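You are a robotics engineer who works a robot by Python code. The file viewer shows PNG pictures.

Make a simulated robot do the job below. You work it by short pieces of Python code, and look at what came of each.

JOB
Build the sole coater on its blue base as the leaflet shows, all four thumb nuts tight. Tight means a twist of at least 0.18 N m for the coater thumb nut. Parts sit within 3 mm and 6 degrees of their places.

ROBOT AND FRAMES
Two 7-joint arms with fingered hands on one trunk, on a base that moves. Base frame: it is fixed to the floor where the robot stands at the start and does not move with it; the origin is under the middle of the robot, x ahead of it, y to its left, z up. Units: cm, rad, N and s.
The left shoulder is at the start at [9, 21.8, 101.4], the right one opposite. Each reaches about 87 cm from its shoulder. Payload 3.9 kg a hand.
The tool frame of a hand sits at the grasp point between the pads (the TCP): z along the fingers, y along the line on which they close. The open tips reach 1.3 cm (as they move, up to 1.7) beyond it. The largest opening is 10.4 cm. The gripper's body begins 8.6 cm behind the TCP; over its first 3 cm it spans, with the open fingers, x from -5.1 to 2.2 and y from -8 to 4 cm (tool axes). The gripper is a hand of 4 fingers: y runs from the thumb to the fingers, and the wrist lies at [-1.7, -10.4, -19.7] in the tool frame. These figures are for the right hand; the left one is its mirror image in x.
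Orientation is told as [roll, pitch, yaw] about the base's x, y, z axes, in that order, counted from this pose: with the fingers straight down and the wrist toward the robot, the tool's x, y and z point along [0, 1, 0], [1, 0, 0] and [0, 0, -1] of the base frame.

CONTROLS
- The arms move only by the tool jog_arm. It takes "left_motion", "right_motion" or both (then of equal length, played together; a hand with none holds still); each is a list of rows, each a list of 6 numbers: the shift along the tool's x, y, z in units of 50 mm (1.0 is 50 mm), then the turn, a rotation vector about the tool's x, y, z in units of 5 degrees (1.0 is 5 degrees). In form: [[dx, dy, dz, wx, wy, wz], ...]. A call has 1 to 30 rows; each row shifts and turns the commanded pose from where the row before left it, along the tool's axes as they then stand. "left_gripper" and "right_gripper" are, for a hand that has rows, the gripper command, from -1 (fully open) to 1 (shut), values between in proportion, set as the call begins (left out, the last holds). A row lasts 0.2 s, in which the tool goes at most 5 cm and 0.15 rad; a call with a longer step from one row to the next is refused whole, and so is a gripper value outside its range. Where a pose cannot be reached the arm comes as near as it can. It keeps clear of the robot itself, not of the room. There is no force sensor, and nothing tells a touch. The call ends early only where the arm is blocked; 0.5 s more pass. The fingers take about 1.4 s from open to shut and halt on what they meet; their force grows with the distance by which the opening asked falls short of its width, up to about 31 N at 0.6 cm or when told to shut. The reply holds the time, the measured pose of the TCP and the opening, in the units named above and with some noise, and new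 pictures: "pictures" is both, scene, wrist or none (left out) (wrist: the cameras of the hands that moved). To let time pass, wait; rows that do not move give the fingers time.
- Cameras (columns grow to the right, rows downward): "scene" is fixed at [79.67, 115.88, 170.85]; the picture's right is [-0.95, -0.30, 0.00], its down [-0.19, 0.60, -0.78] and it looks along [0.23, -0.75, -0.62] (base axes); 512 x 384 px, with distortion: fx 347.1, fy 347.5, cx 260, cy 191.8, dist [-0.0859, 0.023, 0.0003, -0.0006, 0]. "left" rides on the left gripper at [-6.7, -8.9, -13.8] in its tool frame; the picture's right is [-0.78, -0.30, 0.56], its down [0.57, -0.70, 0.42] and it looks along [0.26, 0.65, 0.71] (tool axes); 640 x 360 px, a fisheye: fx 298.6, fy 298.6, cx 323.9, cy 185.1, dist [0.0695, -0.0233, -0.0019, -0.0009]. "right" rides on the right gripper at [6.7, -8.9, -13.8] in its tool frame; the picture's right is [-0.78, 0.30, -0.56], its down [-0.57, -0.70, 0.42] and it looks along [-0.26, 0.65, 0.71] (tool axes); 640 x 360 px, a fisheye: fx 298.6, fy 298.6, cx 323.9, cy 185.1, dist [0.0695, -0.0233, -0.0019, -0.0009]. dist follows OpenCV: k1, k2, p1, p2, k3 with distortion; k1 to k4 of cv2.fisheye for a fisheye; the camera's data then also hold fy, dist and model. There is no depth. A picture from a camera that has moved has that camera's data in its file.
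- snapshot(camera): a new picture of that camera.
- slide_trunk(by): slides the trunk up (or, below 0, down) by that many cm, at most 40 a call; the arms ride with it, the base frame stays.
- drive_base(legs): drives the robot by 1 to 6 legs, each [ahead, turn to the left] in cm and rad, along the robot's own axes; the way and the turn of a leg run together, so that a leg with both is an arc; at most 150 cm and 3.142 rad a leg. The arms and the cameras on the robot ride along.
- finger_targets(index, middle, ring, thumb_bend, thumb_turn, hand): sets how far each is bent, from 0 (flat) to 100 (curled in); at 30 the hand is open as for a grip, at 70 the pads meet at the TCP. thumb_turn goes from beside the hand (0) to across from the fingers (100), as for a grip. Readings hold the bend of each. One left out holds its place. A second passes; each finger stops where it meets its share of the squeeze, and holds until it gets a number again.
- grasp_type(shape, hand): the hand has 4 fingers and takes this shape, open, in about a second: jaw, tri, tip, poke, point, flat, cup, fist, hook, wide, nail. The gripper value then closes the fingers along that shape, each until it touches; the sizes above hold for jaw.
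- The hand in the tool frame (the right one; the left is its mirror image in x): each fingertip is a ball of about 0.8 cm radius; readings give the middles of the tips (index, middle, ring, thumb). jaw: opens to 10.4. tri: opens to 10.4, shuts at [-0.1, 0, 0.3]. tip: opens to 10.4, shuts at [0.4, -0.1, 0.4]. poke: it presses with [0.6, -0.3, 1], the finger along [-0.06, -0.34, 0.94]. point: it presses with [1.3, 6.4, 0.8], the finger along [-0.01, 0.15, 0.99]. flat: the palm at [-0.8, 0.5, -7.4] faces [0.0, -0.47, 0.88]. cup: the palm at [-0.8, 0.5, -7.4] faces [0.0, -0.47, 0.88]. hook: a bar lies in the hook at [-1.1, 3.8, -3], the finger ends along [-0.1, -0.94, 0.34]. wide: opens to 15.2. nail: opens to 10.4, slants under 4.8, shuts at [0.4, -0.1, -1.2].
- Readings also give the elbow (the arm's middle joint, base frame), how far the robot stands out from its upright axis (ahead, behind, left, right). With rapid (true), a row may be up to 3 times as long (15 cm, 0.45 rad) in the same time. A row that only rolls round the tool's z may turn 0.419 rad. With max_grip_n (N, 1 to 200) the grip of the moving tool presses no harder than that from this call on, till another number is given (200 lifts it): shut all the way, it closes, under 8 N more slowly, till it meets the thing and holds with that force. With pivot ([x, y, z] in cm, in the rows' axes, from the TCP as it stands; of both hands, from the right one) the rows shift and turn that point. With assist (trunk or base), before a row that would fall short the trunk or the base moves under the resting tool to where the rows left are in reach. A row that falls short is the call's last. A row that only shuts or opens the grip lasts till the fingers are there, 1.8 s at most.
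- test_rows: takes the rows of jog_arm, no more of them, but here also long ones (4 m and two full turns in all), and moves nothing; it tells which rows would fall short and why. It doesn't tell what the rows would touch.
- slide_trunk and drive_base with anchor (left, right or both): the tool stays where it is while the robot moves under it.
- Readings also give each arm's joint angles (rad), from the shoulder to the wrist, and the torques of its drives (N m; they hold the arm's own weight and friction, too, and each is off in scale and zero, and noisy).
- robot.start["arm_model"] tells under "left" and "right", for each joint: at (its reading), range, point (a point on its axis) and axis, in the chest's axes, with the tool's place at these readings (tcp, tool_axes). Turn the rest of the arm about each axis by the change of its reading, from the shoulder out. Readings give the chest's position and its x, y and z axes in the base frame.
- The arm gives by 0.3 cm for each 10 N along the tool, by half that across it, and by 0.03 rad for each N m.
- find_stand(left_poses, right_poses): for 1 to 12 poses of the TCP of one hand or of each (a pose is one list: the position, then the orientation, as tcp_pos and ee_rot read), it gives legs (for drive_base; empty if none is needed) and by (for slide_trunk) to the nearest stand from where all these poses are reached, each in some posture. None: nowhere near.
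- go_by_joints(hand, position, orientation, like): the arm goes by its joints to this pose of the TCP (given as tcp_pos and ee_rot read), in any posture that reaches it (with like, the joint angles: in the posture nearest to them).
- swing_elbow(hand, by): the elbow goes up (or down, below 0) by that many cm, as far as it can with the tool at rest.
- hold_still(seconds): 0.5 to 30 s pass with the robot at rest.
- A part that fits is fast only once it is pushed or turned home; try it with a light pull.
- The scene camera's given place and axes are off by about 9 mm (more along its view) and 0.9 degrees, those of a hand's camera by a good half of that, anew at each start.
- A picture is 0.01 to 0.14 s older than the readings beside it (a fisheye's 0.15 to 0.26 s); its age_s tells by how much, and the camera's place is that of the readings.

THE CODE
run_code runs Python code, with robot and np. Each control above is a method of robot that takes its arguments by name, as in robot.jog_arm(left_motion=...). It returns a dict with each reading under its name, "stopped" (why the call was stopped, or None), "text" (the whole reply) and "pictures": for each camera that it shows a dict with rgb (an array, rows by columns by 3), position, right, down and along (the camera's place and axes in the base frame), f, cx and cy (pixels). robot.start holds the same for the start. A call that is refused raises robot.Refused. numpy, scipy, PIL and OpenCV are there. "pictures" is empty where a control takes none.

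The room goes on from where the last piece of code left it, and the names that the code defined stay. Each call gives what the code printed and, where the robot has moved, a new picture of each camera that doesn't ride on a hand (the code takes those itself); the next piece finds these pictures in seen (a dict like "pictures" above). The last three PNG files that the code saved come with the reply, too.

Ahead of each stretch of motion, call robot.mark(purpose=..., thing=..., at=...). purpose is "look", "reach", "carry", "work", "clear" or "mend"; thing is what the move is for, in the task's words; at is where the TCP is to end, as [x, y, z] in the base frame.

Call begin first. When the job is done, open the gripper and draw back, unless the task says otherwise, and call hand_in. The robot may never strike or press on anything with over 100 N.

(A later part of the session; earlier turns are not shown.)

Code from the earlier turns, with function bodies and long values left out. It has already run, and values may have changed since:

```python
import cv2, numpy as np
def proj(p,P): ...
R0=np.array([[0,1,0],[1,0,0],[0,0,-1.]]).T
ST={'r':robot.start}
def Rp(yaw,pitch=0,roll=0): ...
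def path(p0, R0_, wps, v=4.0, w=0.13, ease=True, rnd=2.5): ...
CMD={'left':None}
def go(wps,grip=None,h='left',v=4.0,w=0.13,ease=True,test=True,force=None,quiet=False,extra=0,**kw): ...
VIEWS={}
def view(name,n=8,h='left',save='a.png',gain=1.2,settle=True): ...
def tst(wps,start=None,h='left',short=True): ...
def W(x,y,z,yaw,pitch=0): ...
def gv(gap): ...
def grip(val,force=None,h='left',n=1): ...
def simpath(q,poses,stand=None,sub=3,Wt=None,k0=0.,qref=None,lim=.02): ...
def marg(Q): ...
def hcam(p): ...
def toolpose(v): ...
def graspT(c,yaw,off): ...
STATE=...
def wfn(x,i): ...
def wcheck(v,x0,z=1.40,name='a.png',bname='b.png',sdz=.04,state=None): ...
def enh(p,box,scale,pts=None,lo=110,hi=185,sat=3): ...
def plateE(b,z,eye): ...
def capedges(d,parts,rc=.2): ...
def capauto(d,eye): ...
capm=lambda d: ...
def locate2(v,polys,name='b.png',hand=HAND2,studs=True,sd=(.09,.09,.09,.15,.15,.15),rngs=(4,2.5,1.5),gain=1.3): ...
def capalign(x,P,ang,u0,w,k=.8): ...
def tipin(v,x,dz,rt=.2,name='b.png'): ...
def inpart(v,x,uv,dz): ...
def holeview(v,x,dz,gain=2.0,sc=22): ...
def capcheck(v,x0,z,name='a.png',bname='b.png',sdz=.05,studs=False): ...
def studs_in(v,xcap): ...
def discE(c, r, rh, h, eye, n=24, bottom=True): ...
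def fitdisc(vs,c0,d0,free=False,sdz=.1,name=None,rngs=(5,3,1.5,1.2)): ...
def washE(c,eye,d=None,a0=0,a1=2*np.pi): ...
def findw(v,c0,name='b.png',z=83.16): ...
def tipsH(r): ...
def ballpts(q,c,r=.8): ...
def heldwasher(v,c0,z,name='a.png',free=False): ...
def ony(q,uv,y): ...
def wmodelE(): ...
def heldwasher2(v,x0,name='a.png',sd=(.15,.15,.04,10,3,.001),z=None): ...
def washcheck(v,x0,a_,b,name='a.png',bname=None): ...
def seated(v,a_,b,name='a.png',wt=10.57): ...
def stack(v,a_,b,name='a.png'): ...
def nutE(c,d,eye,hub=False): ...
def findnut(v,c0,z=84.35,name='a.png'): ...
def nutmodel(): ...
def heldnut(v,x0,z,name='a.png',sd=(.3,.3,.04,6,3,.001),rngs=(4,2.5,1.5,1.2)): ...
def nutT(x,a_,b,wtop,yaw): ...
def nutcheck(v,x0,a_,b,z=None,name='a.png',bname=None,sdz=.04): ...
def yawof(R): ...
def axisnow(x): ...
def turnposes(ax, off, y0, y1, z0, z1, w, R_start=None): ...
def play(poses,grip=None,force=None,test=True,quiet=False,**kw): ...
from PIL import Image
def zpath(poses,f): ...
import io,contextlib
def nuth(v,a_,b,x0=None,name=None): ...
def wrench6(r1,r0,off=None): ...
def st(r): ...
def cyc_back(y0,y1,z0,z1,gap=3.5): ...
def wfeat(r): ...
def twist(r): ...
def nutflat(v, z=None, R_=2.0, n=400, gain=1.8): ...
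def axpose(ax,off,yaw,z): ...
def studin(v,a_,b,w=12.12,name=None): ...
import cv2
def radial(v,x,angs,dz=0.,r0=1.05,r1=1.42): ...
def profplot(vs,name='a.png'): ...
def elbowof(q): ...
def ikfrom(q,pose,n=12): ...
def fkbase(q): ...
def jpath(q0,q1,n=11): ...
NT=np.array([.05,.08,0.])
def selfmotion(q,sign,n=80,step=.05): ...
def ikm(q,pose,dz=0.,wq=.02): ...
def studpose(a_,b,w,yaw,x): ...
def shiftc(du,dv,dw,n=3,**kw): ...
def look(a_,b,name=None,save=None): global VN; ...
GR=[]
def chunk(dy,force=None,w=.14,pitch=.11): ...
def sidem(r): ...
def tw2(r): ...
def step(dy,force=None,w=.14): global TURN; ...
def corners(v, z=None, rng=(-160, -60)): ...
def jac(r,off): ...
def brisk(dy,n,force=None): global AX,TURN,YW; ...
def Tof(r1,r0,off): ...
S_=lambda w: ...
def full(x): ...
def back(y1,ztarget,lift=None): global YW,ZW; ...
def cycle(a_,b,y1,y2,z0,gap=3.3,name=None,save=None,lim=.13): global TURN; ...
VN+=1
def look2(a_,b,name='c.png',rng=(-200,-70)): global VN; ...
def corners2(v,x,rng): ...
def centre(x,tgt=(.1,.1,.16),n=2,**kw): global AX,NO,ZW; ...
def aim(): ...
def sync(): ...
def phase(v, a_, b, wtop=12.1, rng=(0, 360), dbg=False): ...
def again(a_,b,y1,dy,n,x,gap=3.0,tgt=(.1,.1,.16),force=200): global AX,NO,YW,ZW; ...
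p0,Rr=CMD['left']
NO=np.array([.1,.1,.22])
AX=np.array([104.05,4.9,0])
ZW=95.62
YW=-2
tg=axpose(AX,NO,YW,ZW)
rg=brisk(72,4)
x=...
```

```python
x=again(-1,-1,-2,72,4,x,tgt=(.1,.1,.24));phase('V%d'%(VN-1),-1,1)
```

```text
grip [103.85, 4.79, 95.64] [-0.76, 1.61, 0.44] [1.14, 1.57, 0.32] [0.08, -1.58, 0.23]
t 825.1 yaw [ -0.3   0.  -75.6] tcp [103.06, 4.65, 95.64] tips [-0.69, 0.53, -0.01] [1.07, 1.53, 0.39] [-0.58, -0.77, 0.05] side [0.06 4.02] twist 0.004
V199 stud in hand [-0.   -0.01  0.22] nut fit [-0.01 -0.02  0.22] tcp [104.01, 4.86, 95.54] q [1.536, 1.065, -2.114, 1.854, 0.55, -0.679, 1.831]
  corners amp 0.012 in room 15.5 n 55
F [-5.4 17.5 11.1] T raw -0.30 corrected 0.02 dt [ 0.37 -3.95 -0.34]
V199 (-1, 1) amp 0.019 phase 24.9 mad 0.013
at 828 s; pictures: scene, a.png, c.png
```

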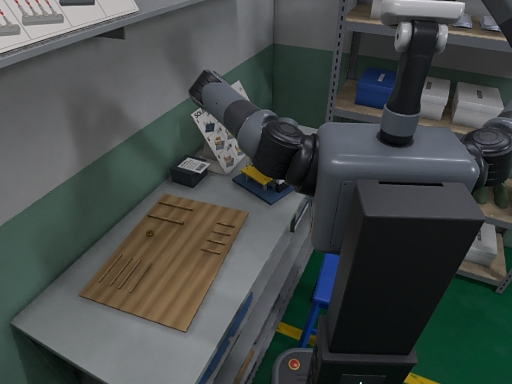

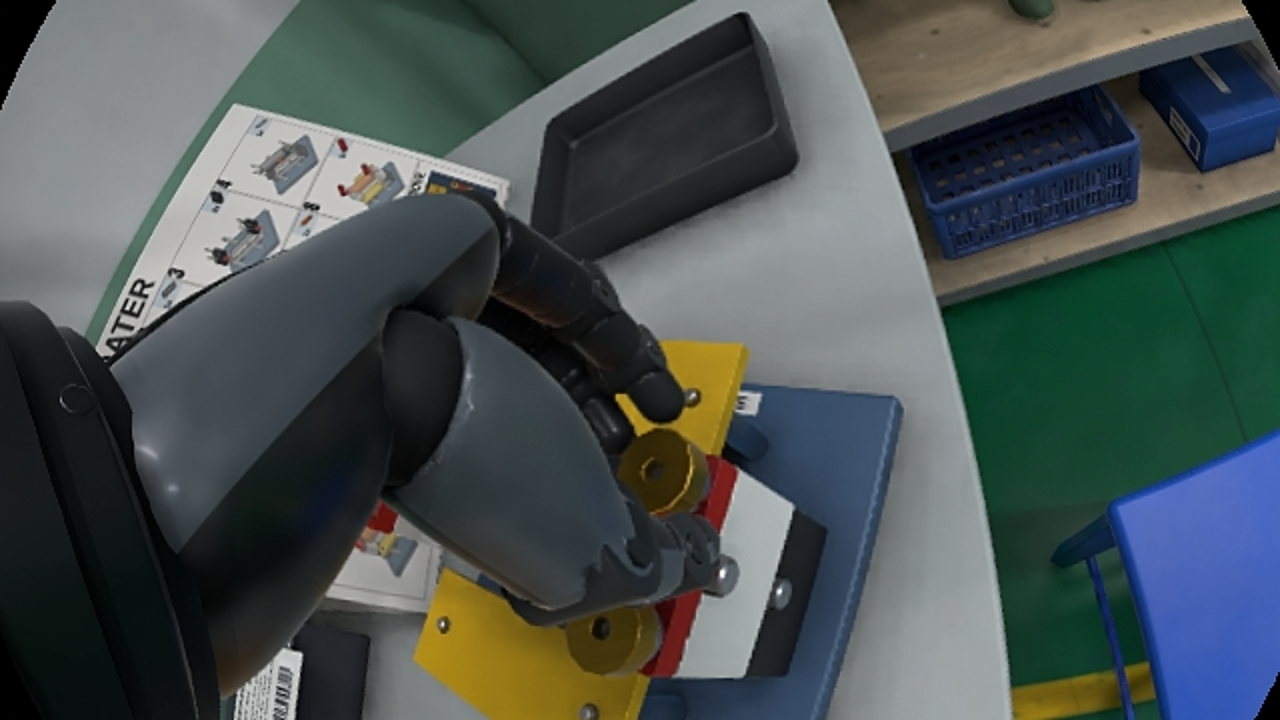

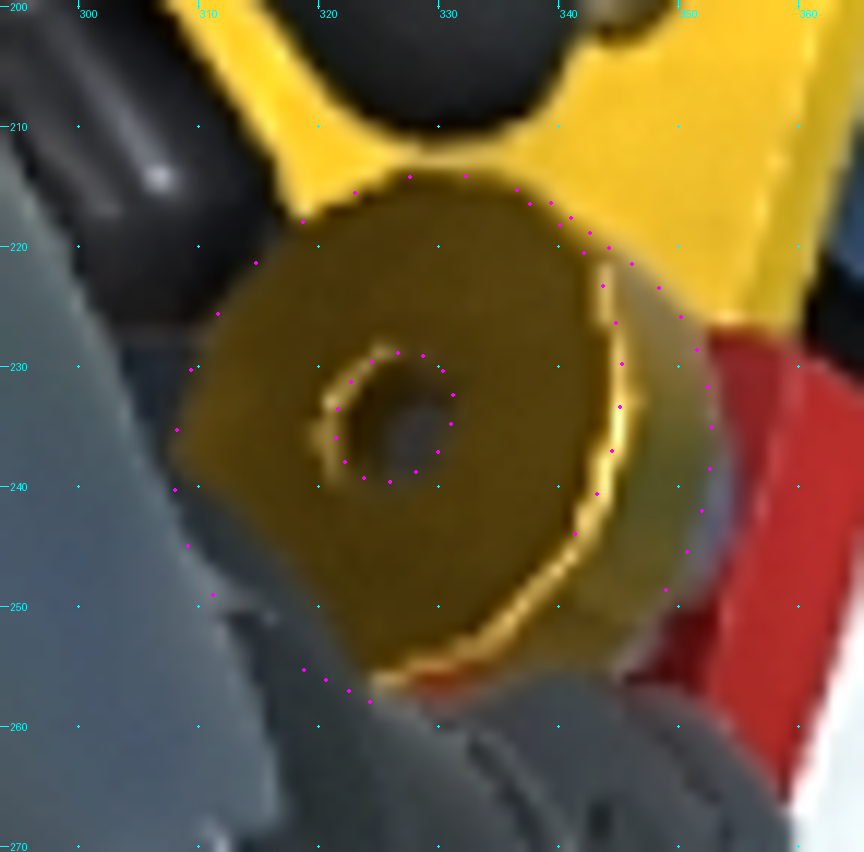

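```python
x=again(-1,-1,-30,44,3,x,tgt=(.1,.02,.24));phase('V%d'%(VN-1),-1,1)
```

```text
grip [103.91, 4.86, 95.49] [-0.83, 1.63, 0.55] [1.1, 1.62, 0.29] [-0.02, -1.66, 0.15]
t 832.2 yaw [  0.3  -0.2 -74.4] tcp [104.09, 4.97, 95.63] tips [-0.83, 1.63, 0.55] [1.19, 1.22, 0.26] [-0.51, -1.62, 0.13] side [-0.24 -0.51] twist 0.147
V200 stud in hand [0.08 0.19 0.25] nut fit [0.06 0.19 0.25] tcp [103.88, 4.8, 95.58] q [1.539, 1.061, -2.119, 1.857, 0.543, -0.682, 1.841]
  corners amp 0.014 in room 16.8 n 55
F [ 2.  -2.1 -0.2] T raw 0.18 corrected 0.14 dt [-0.34  0.44 -0.05]
V200 (-1, 1) amp 0.004 phase 24.9 mad 0.012
at 834 s; pictures: scene, a.png, c.png
```

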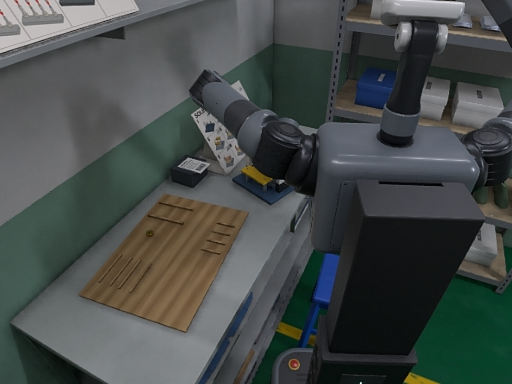

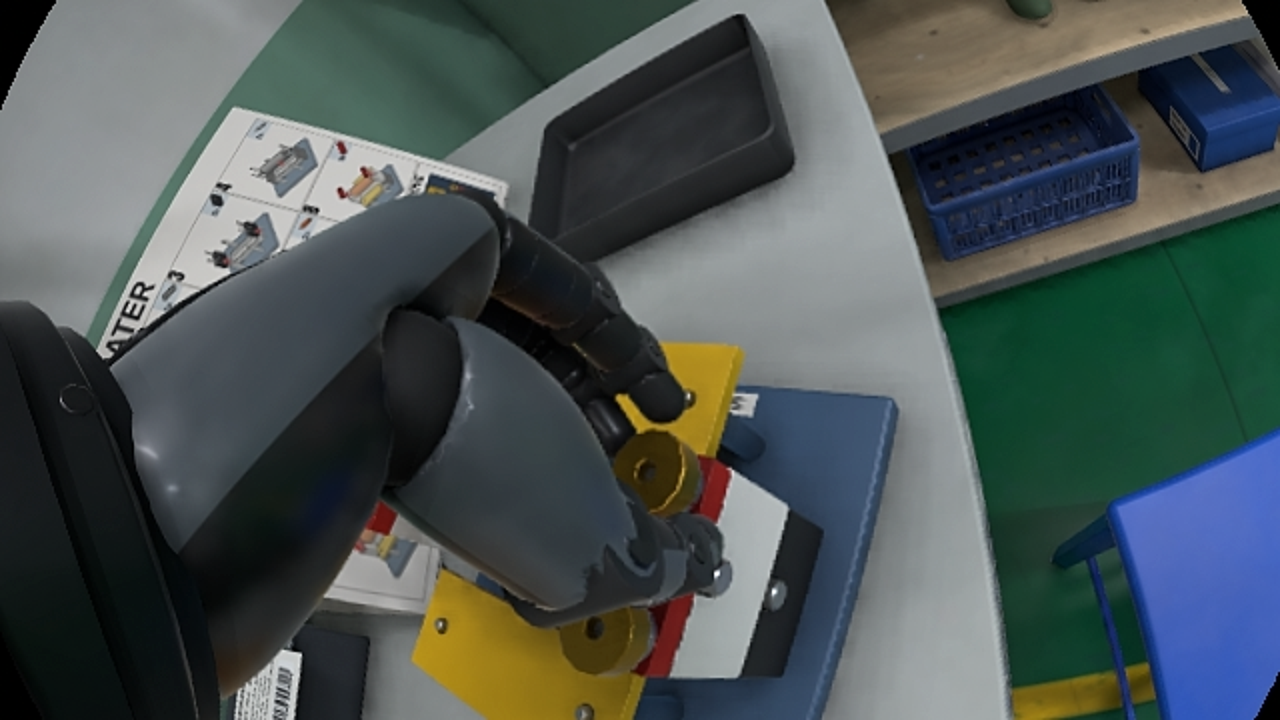

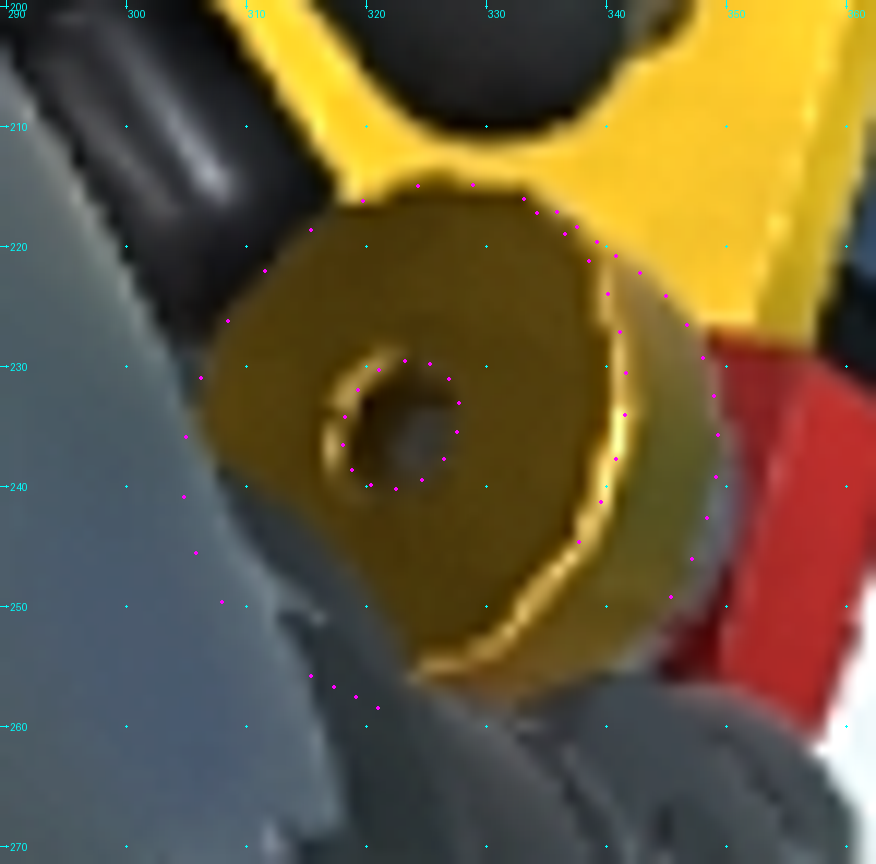

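```python
v0='V166';q=hcam(VIEWS[v0]);im=np.float32(VIEWS[v0]['rgb']);x0,y0,x1,y1=235,215,375,325;sc=8
base=cv2.resize(np.uint8(255*np.clip(im[y0:y1,x0:x1]/200,0,1)**.6),None,fx=sc,fy=sc,interpolation=cv2.INTER_CUBIC)
def dots(P,col):
    for u_,v_ in proj(q,np.array(P,float)): cv2.circle(base,(int((u_-x0+.5)*sc),int((v_-y0+.5)*sc)),3,col,-1)
# the neighbour nut when it stands straight behind the thumb, tops at +0.2 and -0.1 in the hand
th=np.radians(np.arange(0,360,6))
for z,col in[(.2,(255,0,255)),(-.1,(0,255,255))]: dots(np.c_[.1-4.59+1.25*np.cos(th),.1+1.25*np.sin(th),np.full(60,z)],col)
for xx in(-2,-3,-4,-5): dots([[xx,0,z] for z in np.arange(-1,4.1,1)],(0,255,0) if xx%2 else (255,255,0))
Image.fromarray(base).save('c.png');print(VIEWS[v0]['read']['left_fingertips'])
```

```text
[[-0.84, 1.73, 0.29], [1.13, 1.43, 0.34], [2.95, -0.37, -6.46], [-0.02, -1.72, 0.17]]
at 834 s; pictures: c.png
```

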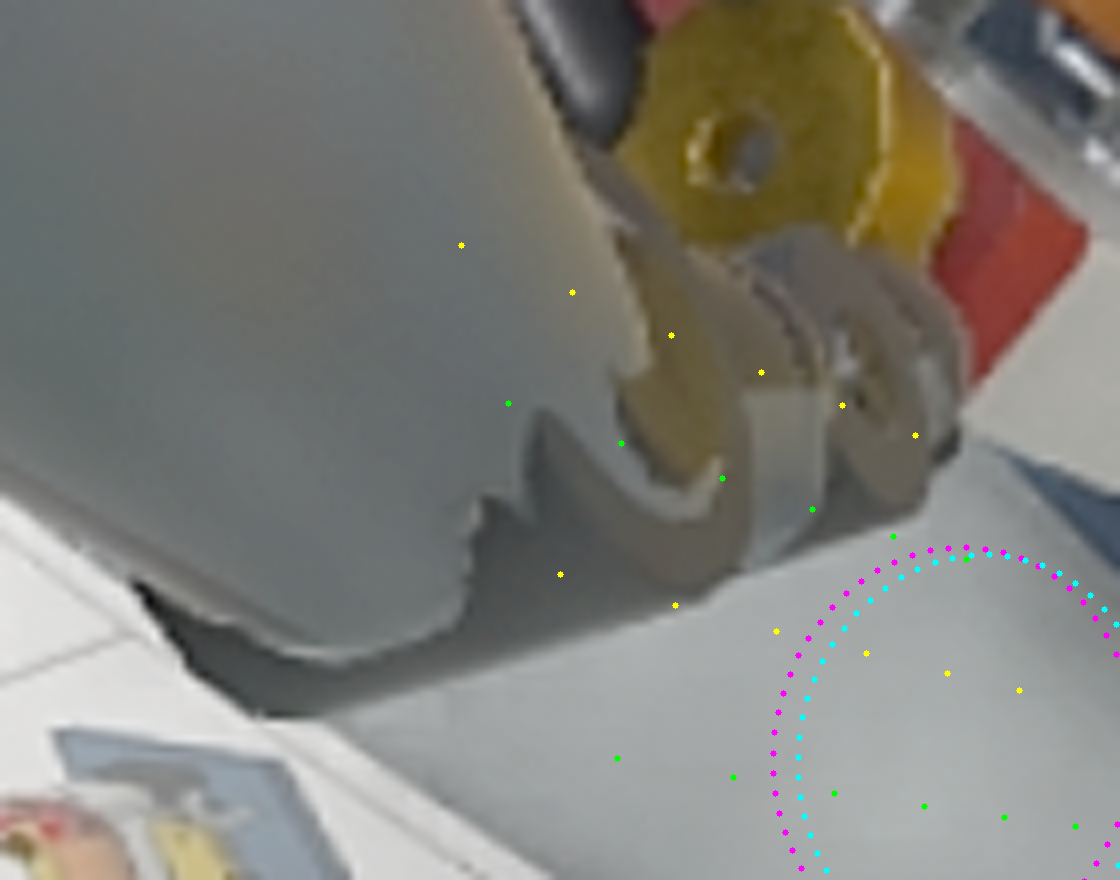

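```python
sync();p0,Rr=CMD['left'];q0=ST['r']['left_joint angles'];NA=np.r_[NA[:2],84.35];xg=np.array([.1,.1,.1,0,0,0])
for yw in(-30,-50,-70,-90,-110):
    g=graspT(NA,yw,NT);hv=(g[0]+[0,0,2.9],g[1])
    w1=[(p0+[0,0,2.6],Rr),W(112,17,99,-74+(yw+74)*.3),W(135,38,93,yw),(hv[0]+[-1.5,-1.5,1.],hv[1]),hv,g]
    w2=[(g[0]+[0,0,2.4],g[1]),W(133,30,94,yw*.8),W(121,8,99,-25),studpose(1,-1,13.8,6,xg),studpose(1,-1,12.3,6,xg)]
    ps=path(p0,Rr,w1,4.5,.14,True);ps2=path(*g,w2,4.5,.14,True);Q,E=simpath(q0,ps+ps2)
    print(yw,len(ps),len(ps2),marg(Q),E.max().round(2),'at nut',Q[len(ps)-1].round(2),fkbase(Q[len(ps)-1])[2][3].round(),'end',Q[-1].round(2))
    print('    ',tst(ps));print('    ',tst(ps[::3]+[g]+ps2[::2]+[ps2[-1]]+[studpose(1,-1,12.2,y,xg) for y in np.linspace(6,-122,5)[1:]]))
```

```text
aim [103.84   4.97  95.58] was [103.93   4.72  95.55] reading [103.88, 4.8, 95.58]
-30 16 16 (np.float64(0.03367881793156968), np.int64(3)) 0.0 at nut [-0.46  1.69 -0.73  1.49 -0.42 -0.23  2.68] [122.  68. 133.] end [ 1.11  0.4  -1.04  0.6   0.58 -1.51  1.89]
     ok
     ok
-50 16 16 (np.float64(0.029633477203689473), np.int64(3)) 3.71 at nut [ 0.94  1.82 -2.22  1.57 -0.65 -0.22  2.76] [123.  62. 137.] end [ 1.11  0.39 -1.02  0.6   0.57 -1.51  1.89]
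     ok
     ok
-70 16 16 (np.float64(0.035850509253948726), np.int64(3)) 36.85 at nut [ 1.06  1.66 -2.51  1.51  1.5   0.54  0.43] [124.  58. 135.] end [ 1.54  0.42 -2.32  0.74  1.78 -1.17  2.09]
     ok
     ok
-90 16 17 (np.float64(0.021576478878268635), np.int64(3)) 20.99 at nut [ 0.9   1.59 -2.45  1.3   1.1   0.78  0.58] [124.  58. 132.] end [ 1.44  0.5  -2.    0.75  1.47 -1.28  2.1 ]
     ok
     ok
-110 16 19 (np.float64(0.021875344856749468), np.int64(3)) 7.88 at nut [ 1.62  1.97 -2.54  1.54  2.84 -0.55 -1.72] [122.  64. 139.] end [ 1.08  0.32 -0.81  0.53  0.36 -1.51  1.83]
     ok
     ok
at 834 s; pictures: scene
```

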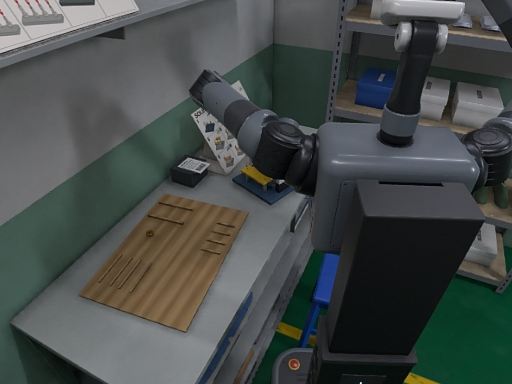

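```python
Q=selfmotion(q0,-1,70)
for q_ in Q[::10]: print(q_.round(2),fkbase(q_)[2][3].round(),round(marg(q_[None])[0],2))
robot.mark(purpose='clear',thing='first thumb nut',at=[104.5,6.0,98.8])
r=go([(p0+[0,0,1.8],Rr),(p0+[.6,1.,3.2],Rp(-70))],v=1.7,grip=gv(3.1))
YP=-10;g=graspT(NA,YP,NT);hv=(g[0]+[0,0,2.9],g[1])
robot.mark(purpose='reach',thing='fourth thumb nut',at=[float(v) for v in g[0].round(1)])
r=robot.swing_elbow(hand='left',by=-22);ST['r']=r;print(r['time_s'],r['stopped'],r['left_tcp_pos'],r['left_joint angles'],r['left_elbow']);sync()
wps=[W(113,18,98.5,-52),W(135,38,93,-18),(hv[0]+[-1.5,-1.5,1.],hv[1]),hv]
ps=path(*CMD['left'],wps,4.5,.14,True);Q,E=simpath(r['left_joint angles'],ps);print(marg(Q),E.max().round(2),Q[-1].round(2),fkbase(Q[-1])[2][3].round(),tst(ps+[g]))
```

```text
[ 1.51  1.07 -2.09  1.86  0.55 -0.7   1.82] [118.  39. 136.] 0.48
[ 1.25  1.11 -1.75  1.87  0.56 -0.82  1.6 ] [120.  42. 131.] 0.65
[ 0.97  1.09 -1.41  1.86  0.54 -0.94  1.41] [120.  44. 126.] 0.65
[ 0.71  0.98 -1.08  1.84  0.48 -1.07  1.2 ] [119.  46. 120.] 0.67
[ 0.5   0.78 -0.78  1.81  0.38 -1.19  0.97] [116.  48. 113.] 0.7
[ 0.36  0.52 -0.53  1.77  0.22 -1.28  0.72] [110.  49. 108.] 0.73
[ 0.29  0.22 -0.32  1.73  0.04 -1.33  0.45] [102.  49. 105.] 0.62
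t 835.4 rows 4 tcp [104.48, 5.86, 98.81] [ -0.2   0.1 -70.7] err [ 0.04 -0.11  0.03] gap 3.11 q [1.604, 1.134, -2.11, 1.957, 0.623, -0.761, 1.831] elbow [118.82, 40.66, 138.33]
837.4 None [104.53, 5.86, 98.8] [0.555, 0.885, -0.819, 1.904, 0.438, -1.255, 1.096] [117.61, 47.57, 116.45]
aim [104.5    5.96  98.78] was [104.44   5.97  98.78] reading [104.53, 5.86, 98.8]
(np.float64(0.27061422766679577), np.int64(4)) 0.0 [-0.74  1.23  0.01  1.74  0.36 -0.79  1.66] [118.  76. 125.] ok
at 837 s; pictures: scene
```

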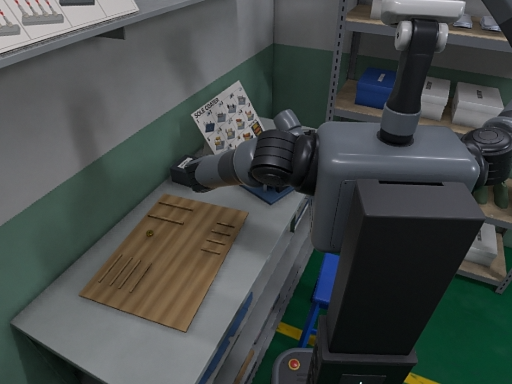

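```python
r=go(wps,v=4.5,w=.14,grip=gv(3.6))
v='V%d'%VN;VN+=1;p=view(v,8);c=findnut(v,NA,name='b.png')
```

```text
t 840.7 rows 14 tcp [143.82, 45.86, 87.11] [ -0.1   0.3 -10.6] err [ 0.4  -0.22 -0.14] gap 3.42 q [-0.698, 1.22, -0.01, 1.707, 0.374, -0.784, 1.621] elbow [117.86, 75.23, 124.27]
nut [143.498  46.24   84.35 ] [0.011 0.009] n 43/44 med 0.21 in hand [-0.38   0.354 -2.795] tcp [143.82   45.823  87.144]
at 841 s; pictures: scene, a.png, b.png
```

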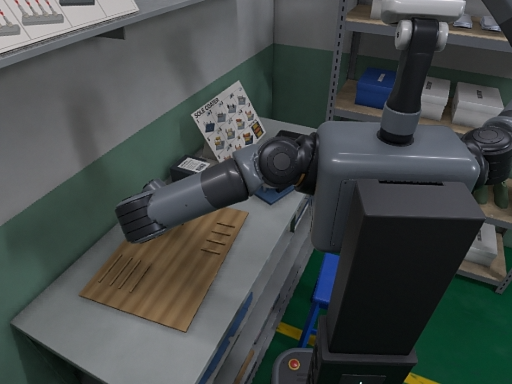

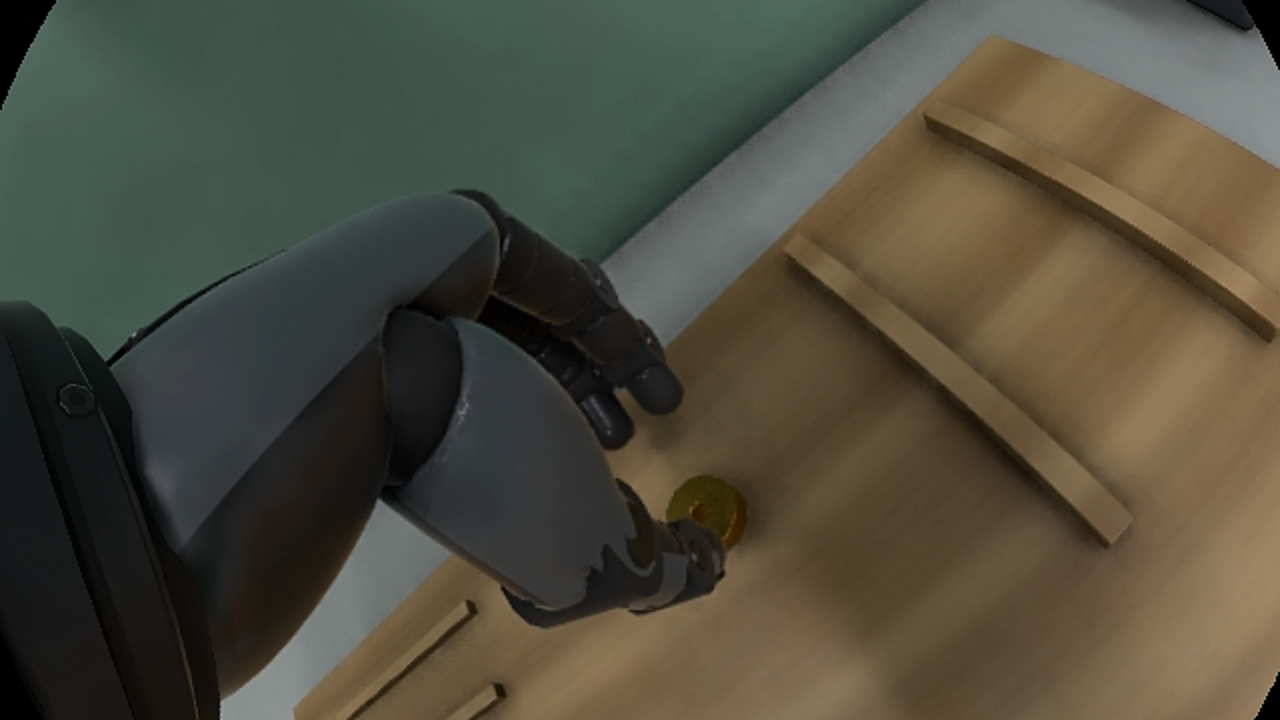

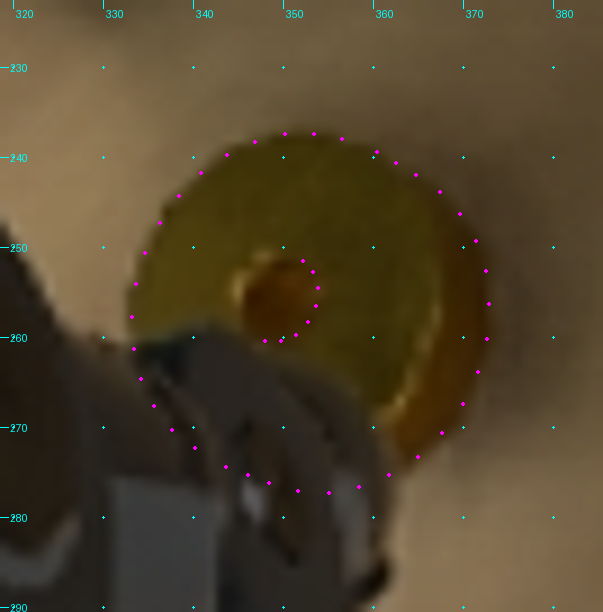

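```python
t,R=toolpose(v);inh=(R@R0).T@(c-t);p0,Rr=CMD['left'];d=Rr@R0@(inh-[.08,.1,.19]);print(d)
r=go([(p0+[d[0],d[1],-1.2],Rr),(p0+d,Rr)],v=1.1)
print('height',r['left_tcp_pos'][2])
if r['left_tcp_pos'][2]<84.27:
    r=grip(1,9)
    v='V%d'%VN;VN+=1;p=view(v,8);ZN=84.35-toolpose(v)[0][2];print(ZN)
    xn=heldnut(v,[.1,.08,ZN,3,-1,0],ZN,'b.png')
    sync();p0,Rr=CMD['left'];q0=ST['r']['left_joint angles']
    tgt=studpose(1,-1,13.7,6,xn)
    wps=[(p0+[0,0,2.4],Rr),W(133,28,94.5,-8),W(122,6,99.3,0),(tgt[0]+[0,.5,1.],tgt[1]),tgt]
    ps=path(p0,Rr,wps,4.6,.14,True);Q,E=simpath(q0,ps)
    print(len(ps),marg(Q),E.max().round(2),Q[-1].round(2),tgt[0],tst(ps))
    for y1,y2 in((6,-115),(6,-122),(10,-127),(14,-122)): print(y1,y2,tst(ps[::2]+[ps[-1]]+[studpose(1,-1,12.1,y,xn) for y in np.linspace(6,y2,8)]+[studpose(1,-1,12.1,y,xn) for y in np.linspace(y2,y1,8)[1:]]))
```

```text
[-0.409  0.33  -2.985]
t 842.5 rows 4 tcp [143.38, 45.88, 84.24] [ -0.1   0.3 -10.6] err [ 0.37 -0.53 -0.02] gap 3.42 q [-0.628, 1.155, -0.082, 1.641, 0.305, -0.763, 1.625] elbow [117.7, 74.65, 121.84]
height 84.24
t 844.0 gap 1.39 tips [[-0.79, 1.43, 0.4], [1.12, 1.65, 0.37], [2.98, -0.67, -5.89], [0.02, -1.74, 0.27]] bend [65.0, 63.0, 98.0, 64.0, 100.0] tcp [143.4, 45.88, 84.2] None
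0.10408830088135801
held nut [ 0.106  0.322  0.109  8.499 -1.161 -0.   ] [0.027 0.019 0.037 1.111 1.349 0.001] n 51/54 med 0.35
aim [143.43  45.85  84.21] was [143.01  46.41  84.26] reading [143.4, 45.89, 84.2]
15 (np.float64(0.232461563897155), np.int64(6)) 0.0 [ 1.1   0.36 -0.87  0.58  0.43 -1.55  1.84] [119.368  -3.489  97.375] ok
6 -115 ok
6 -122 ok
10 -127 ok
14 -122 ok
at 844 s; pictures: scene, a.png, b.png
```

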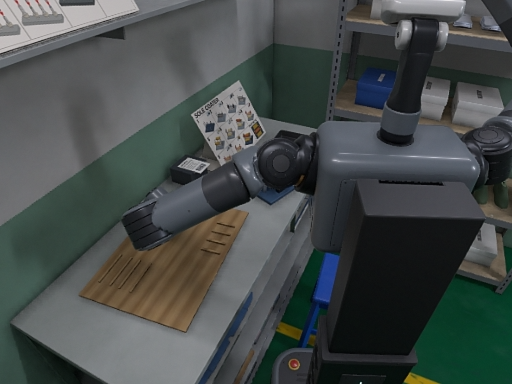

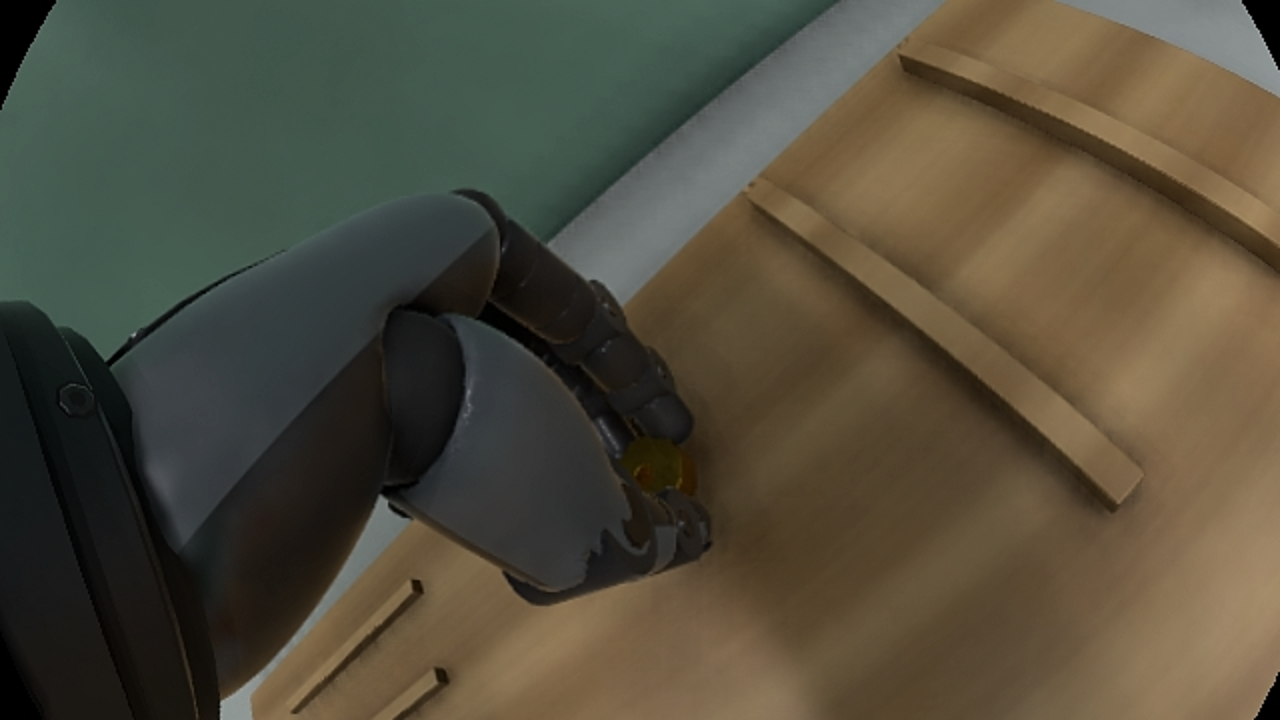

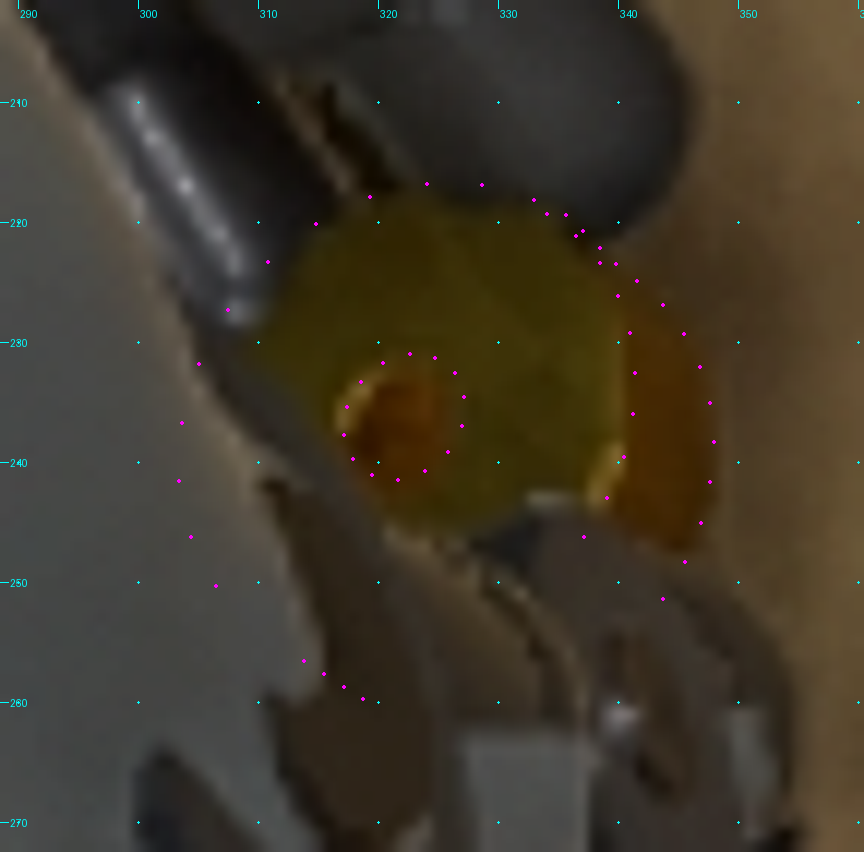

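```python
CMD['left']=(CMD['left'][0],Rp(-10.55));p0,Rr=CMD['left'];d=Rr@R0@np.array([0,.22,-.03])
r=play([(p0,Rr),(p0+d,Rr),(p0+d,Rr)],grip=gv(3.0))
r=grip(1,9)
v='V%d'%VN;VN+=1;p=view(v,8);ZN=84.35-toolpose(v)[0][2];print(ZN)
xn=heldnut(v,[.1,.1,ZN,3,-1,0],ZN,'b.png',sd=(.3,.3,.04,2,2,.001))
```

```text
t 846.0 rows 3 tcp [143.51, 46.14, 84.22] [ -0.1   0.3 -10.6] err [0.04 0.07 0.04] gap 2.88 tips [-0.94, 2.34, 0.38] [0.01, -2.4, 0.3] elbow [117.23, 74.56, 121.86]
t 847.3 gap 1.71 tips [[-0.75, 1.59, 0.35], [1.17, 1.58, 0.41], [3.05, -0.72, -5.86], [0.0, -1.8, 0.21]] bend [64.0, 63.0, 98.0, 63.0, 100.0] tcp [143.51, 46.13, 84.2] None
0.1243782547703347
held nut [0.111 0.208 0.114 2.504 0.637 0.   ] [0.027 0.017 0.038 0.93  0.99  0.001] n 52/54 med 0.31
at 848 s; pictures: scene, a.png, b.png
```

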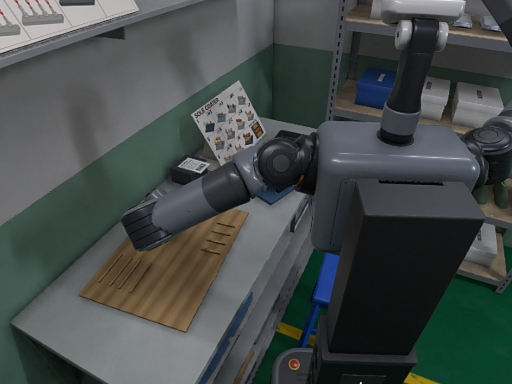

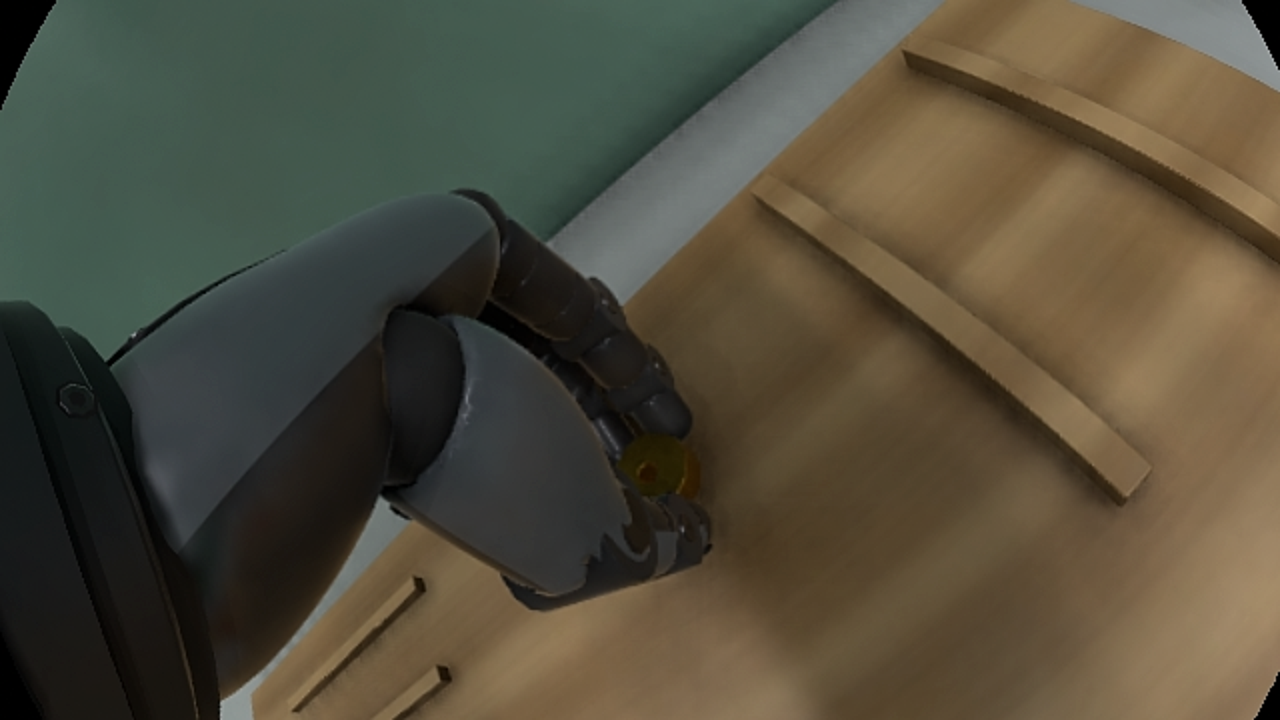

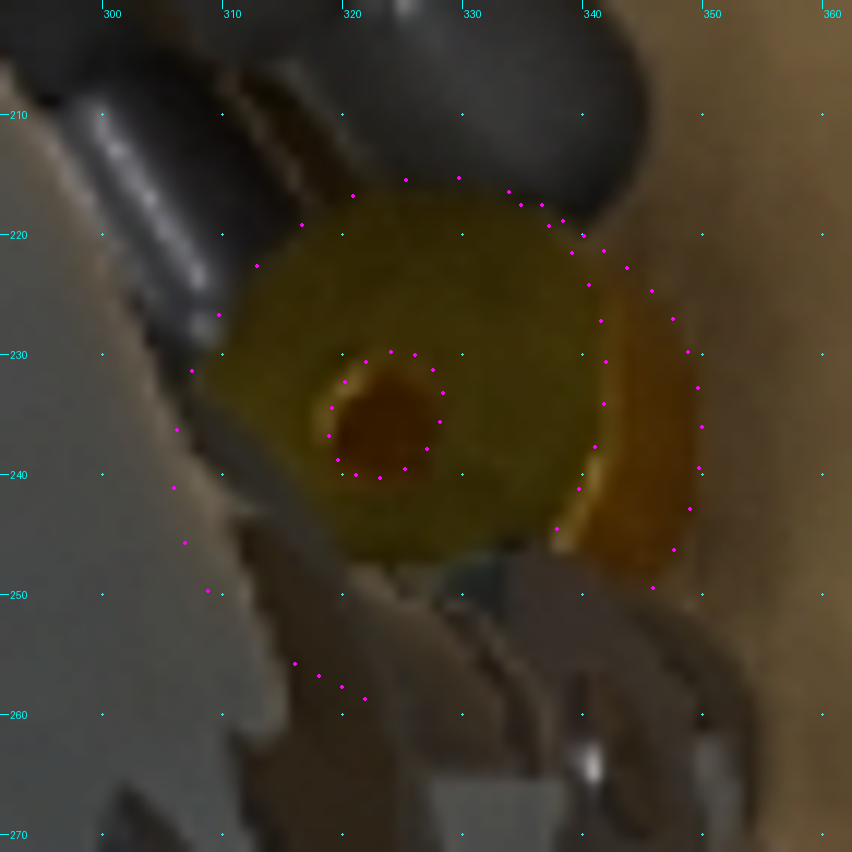

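```python
p0,Rr=CMD['left'];tgt=studpose(1,-1,13.7,6,xn)
wps=[(p0+[0,0,2.4],Rr),W(133,28,94.5,-8),W(122,6,99.3,0),(tgt[0]+[0,.5,1.],tgt[1]),tgt]
robot.mark(purpose='carry',thing='fourth thumb nut',at=[119.4,-3.4,96.1])
r=go(wps,v=4.6,w=.14)
if r:
    v='V%d'%VN;VN+=1;p=view(v,8)
    xn1,P=nutcheck(v,xn,1,-1,name='c.png',bname='b.png');print(st(ST['r']))
```

```text
t 852.0 rows 15 tcp [119.2, -3.5, 97.42] [-0.1  0.3  5.7] err [-0.15 -0.12  0.05] gap 1.51 q [1.1, 0.368, -0.894, 0.595, 0.45, -1.539, 1.845] elbow [104.5, 31.56, 121.51]
held nut [-0.038  0.218  0.134 -0.332  2.14   0.   ] [0.027 0.018 0.038 1.24  1.45  0.001] n 50/54 med 0.46
base shift [-0.024  0.056 -0.049  0.032 -0.02  -0.029] sd [0.024 0.021 0.04  0.122 0.101 0.127] n 41/41 med 0.10
nut top [ 8.501 -2.563 13.868] hub [ 8.46  -2.604 12.449] off [-0.22  -0.309] tilt [-0.467  2.297] hand [ 8.653 -2.724 13.735]
tips [-0.82, 1.51, 0.41] [0.0, -1.8, 0.21] gap 1.51 wrist [-1.15, -0.17, 0.0]
at 852 s; pictures: scene, a.png, b.png, c.png
```

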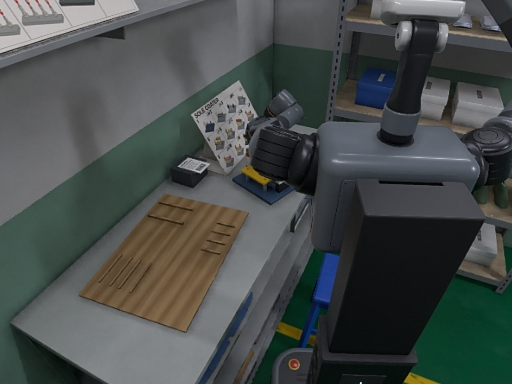

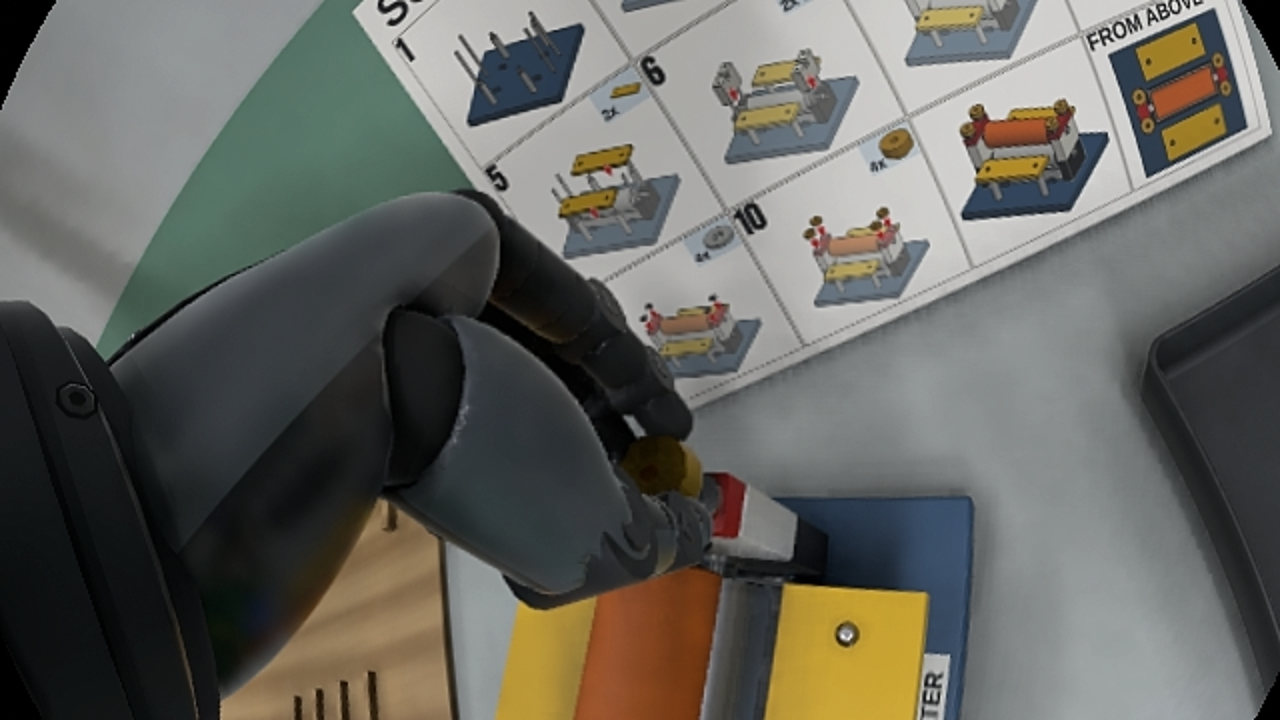

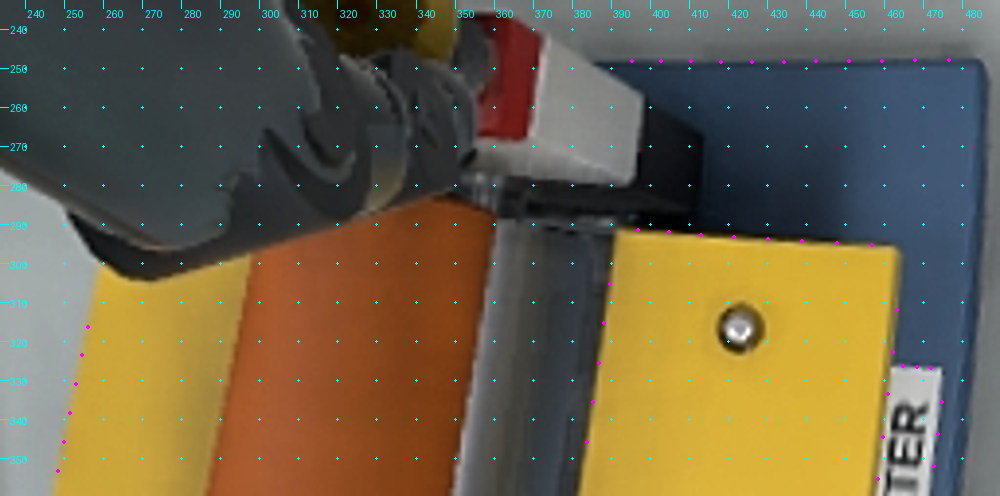

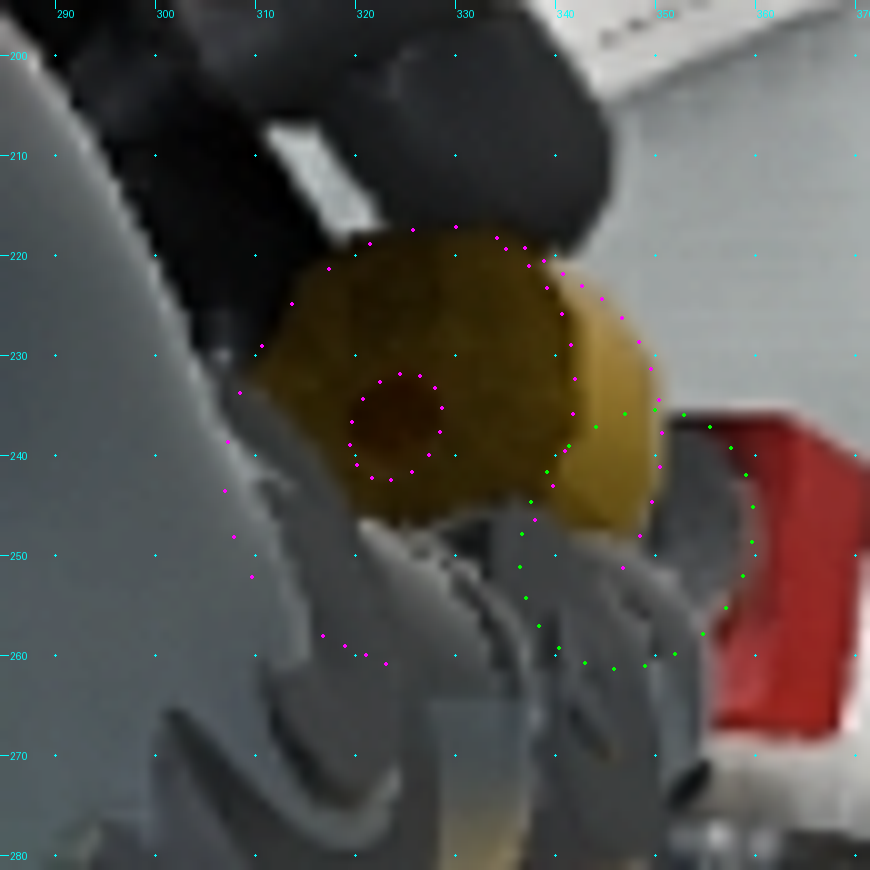

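```python
r=shiftc(.18,.29,-.38,2)
v='V%d'%VN;VN+=1;p=view(v,8,save=None);xn1,P=nutcheck(v,xn1,1,-1,name='c.png')
```

```text
t 853.8 rows 2 tcp [119.45, -3.18, 97.15] [-0.1  0.2  5.7] err [-0.2   0.02  0.16] gap 1.51 tips [-0.82, 1.51, 0.41] [0.0, -1.8, 0.21] elbow [105.16, 32.26, 120.94]
held nut [-0.022  0.215  0.129 -0.049  1.798  0.   ] [0.028 0.018 0.038 1.248 1.336 0.001] n 51/54 med 0.46
base shift [-0.057 -0.019 -0.02   0.039 -0.014  0.009] sd [0.023 0.022 0.041 0.124 0.103 0.131] n 38/38 med 0.13
nut top [ 8.651 -2.076 13.507] hub [ 8.612 -2.108 12.088] off [-0.068  0.187] tilt [-0.185  2.003] hand [ 8.788 -2.245 13.379]
at 854 s; pictures: scene, c.png
```

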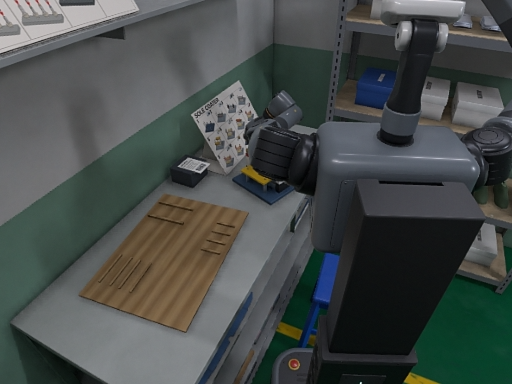

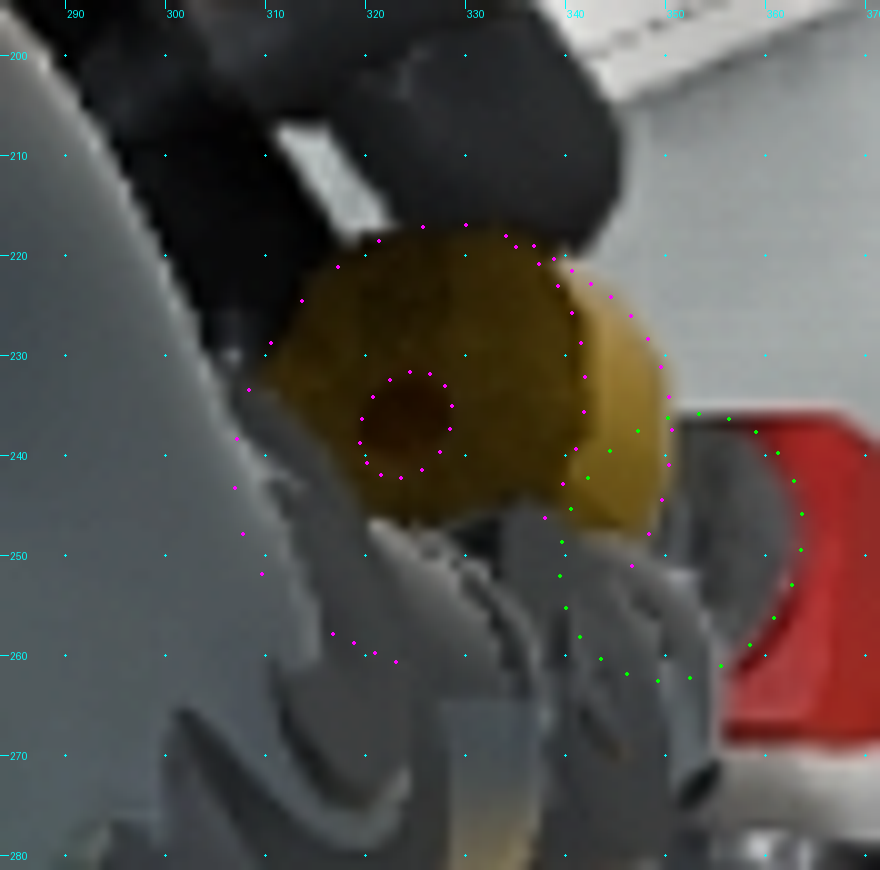

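```python
r=shiftc(.06,-.09,-.14,2)
v='V%d'%VN;VN+=1;p=view(v,8,save=None);xn1,P=nutcheck(v,xn1,1,-1,name='c.png')
```

```text
t 854.9 rows 2 tcp [119.51, -3.22, 96.88] [-0.1  0.2  5.7] err [-0.15  0.09  0.03] gap 1.51 tips [-0.82, 1.51, 0.41] [0.0, -1.8, 0.21] elbow [105.07, 31.93, 121.01]
held nut [ 0.01   0.194  0.119 -0.076  3.245  0.   ] [0.028 0.018 0.038 1.063 1.218 0.001] n 52/54 med 0.50
base shift [ 0.024 -0.032 -0.059 -0.021 -0.034  0.024] sd [0.024 0.023 0.042 0.127 0.105 0.132] n 38/38 med 0.16
nut top [ 8.724 -2.079 13.315] hub [ 8.656 -2.129 11.897] off [-0.025  0.166] tilt [-0.146  3.394] hand [ 8.823 -2.247 13.196]
at 855 s; pictures: scene, c.png
```

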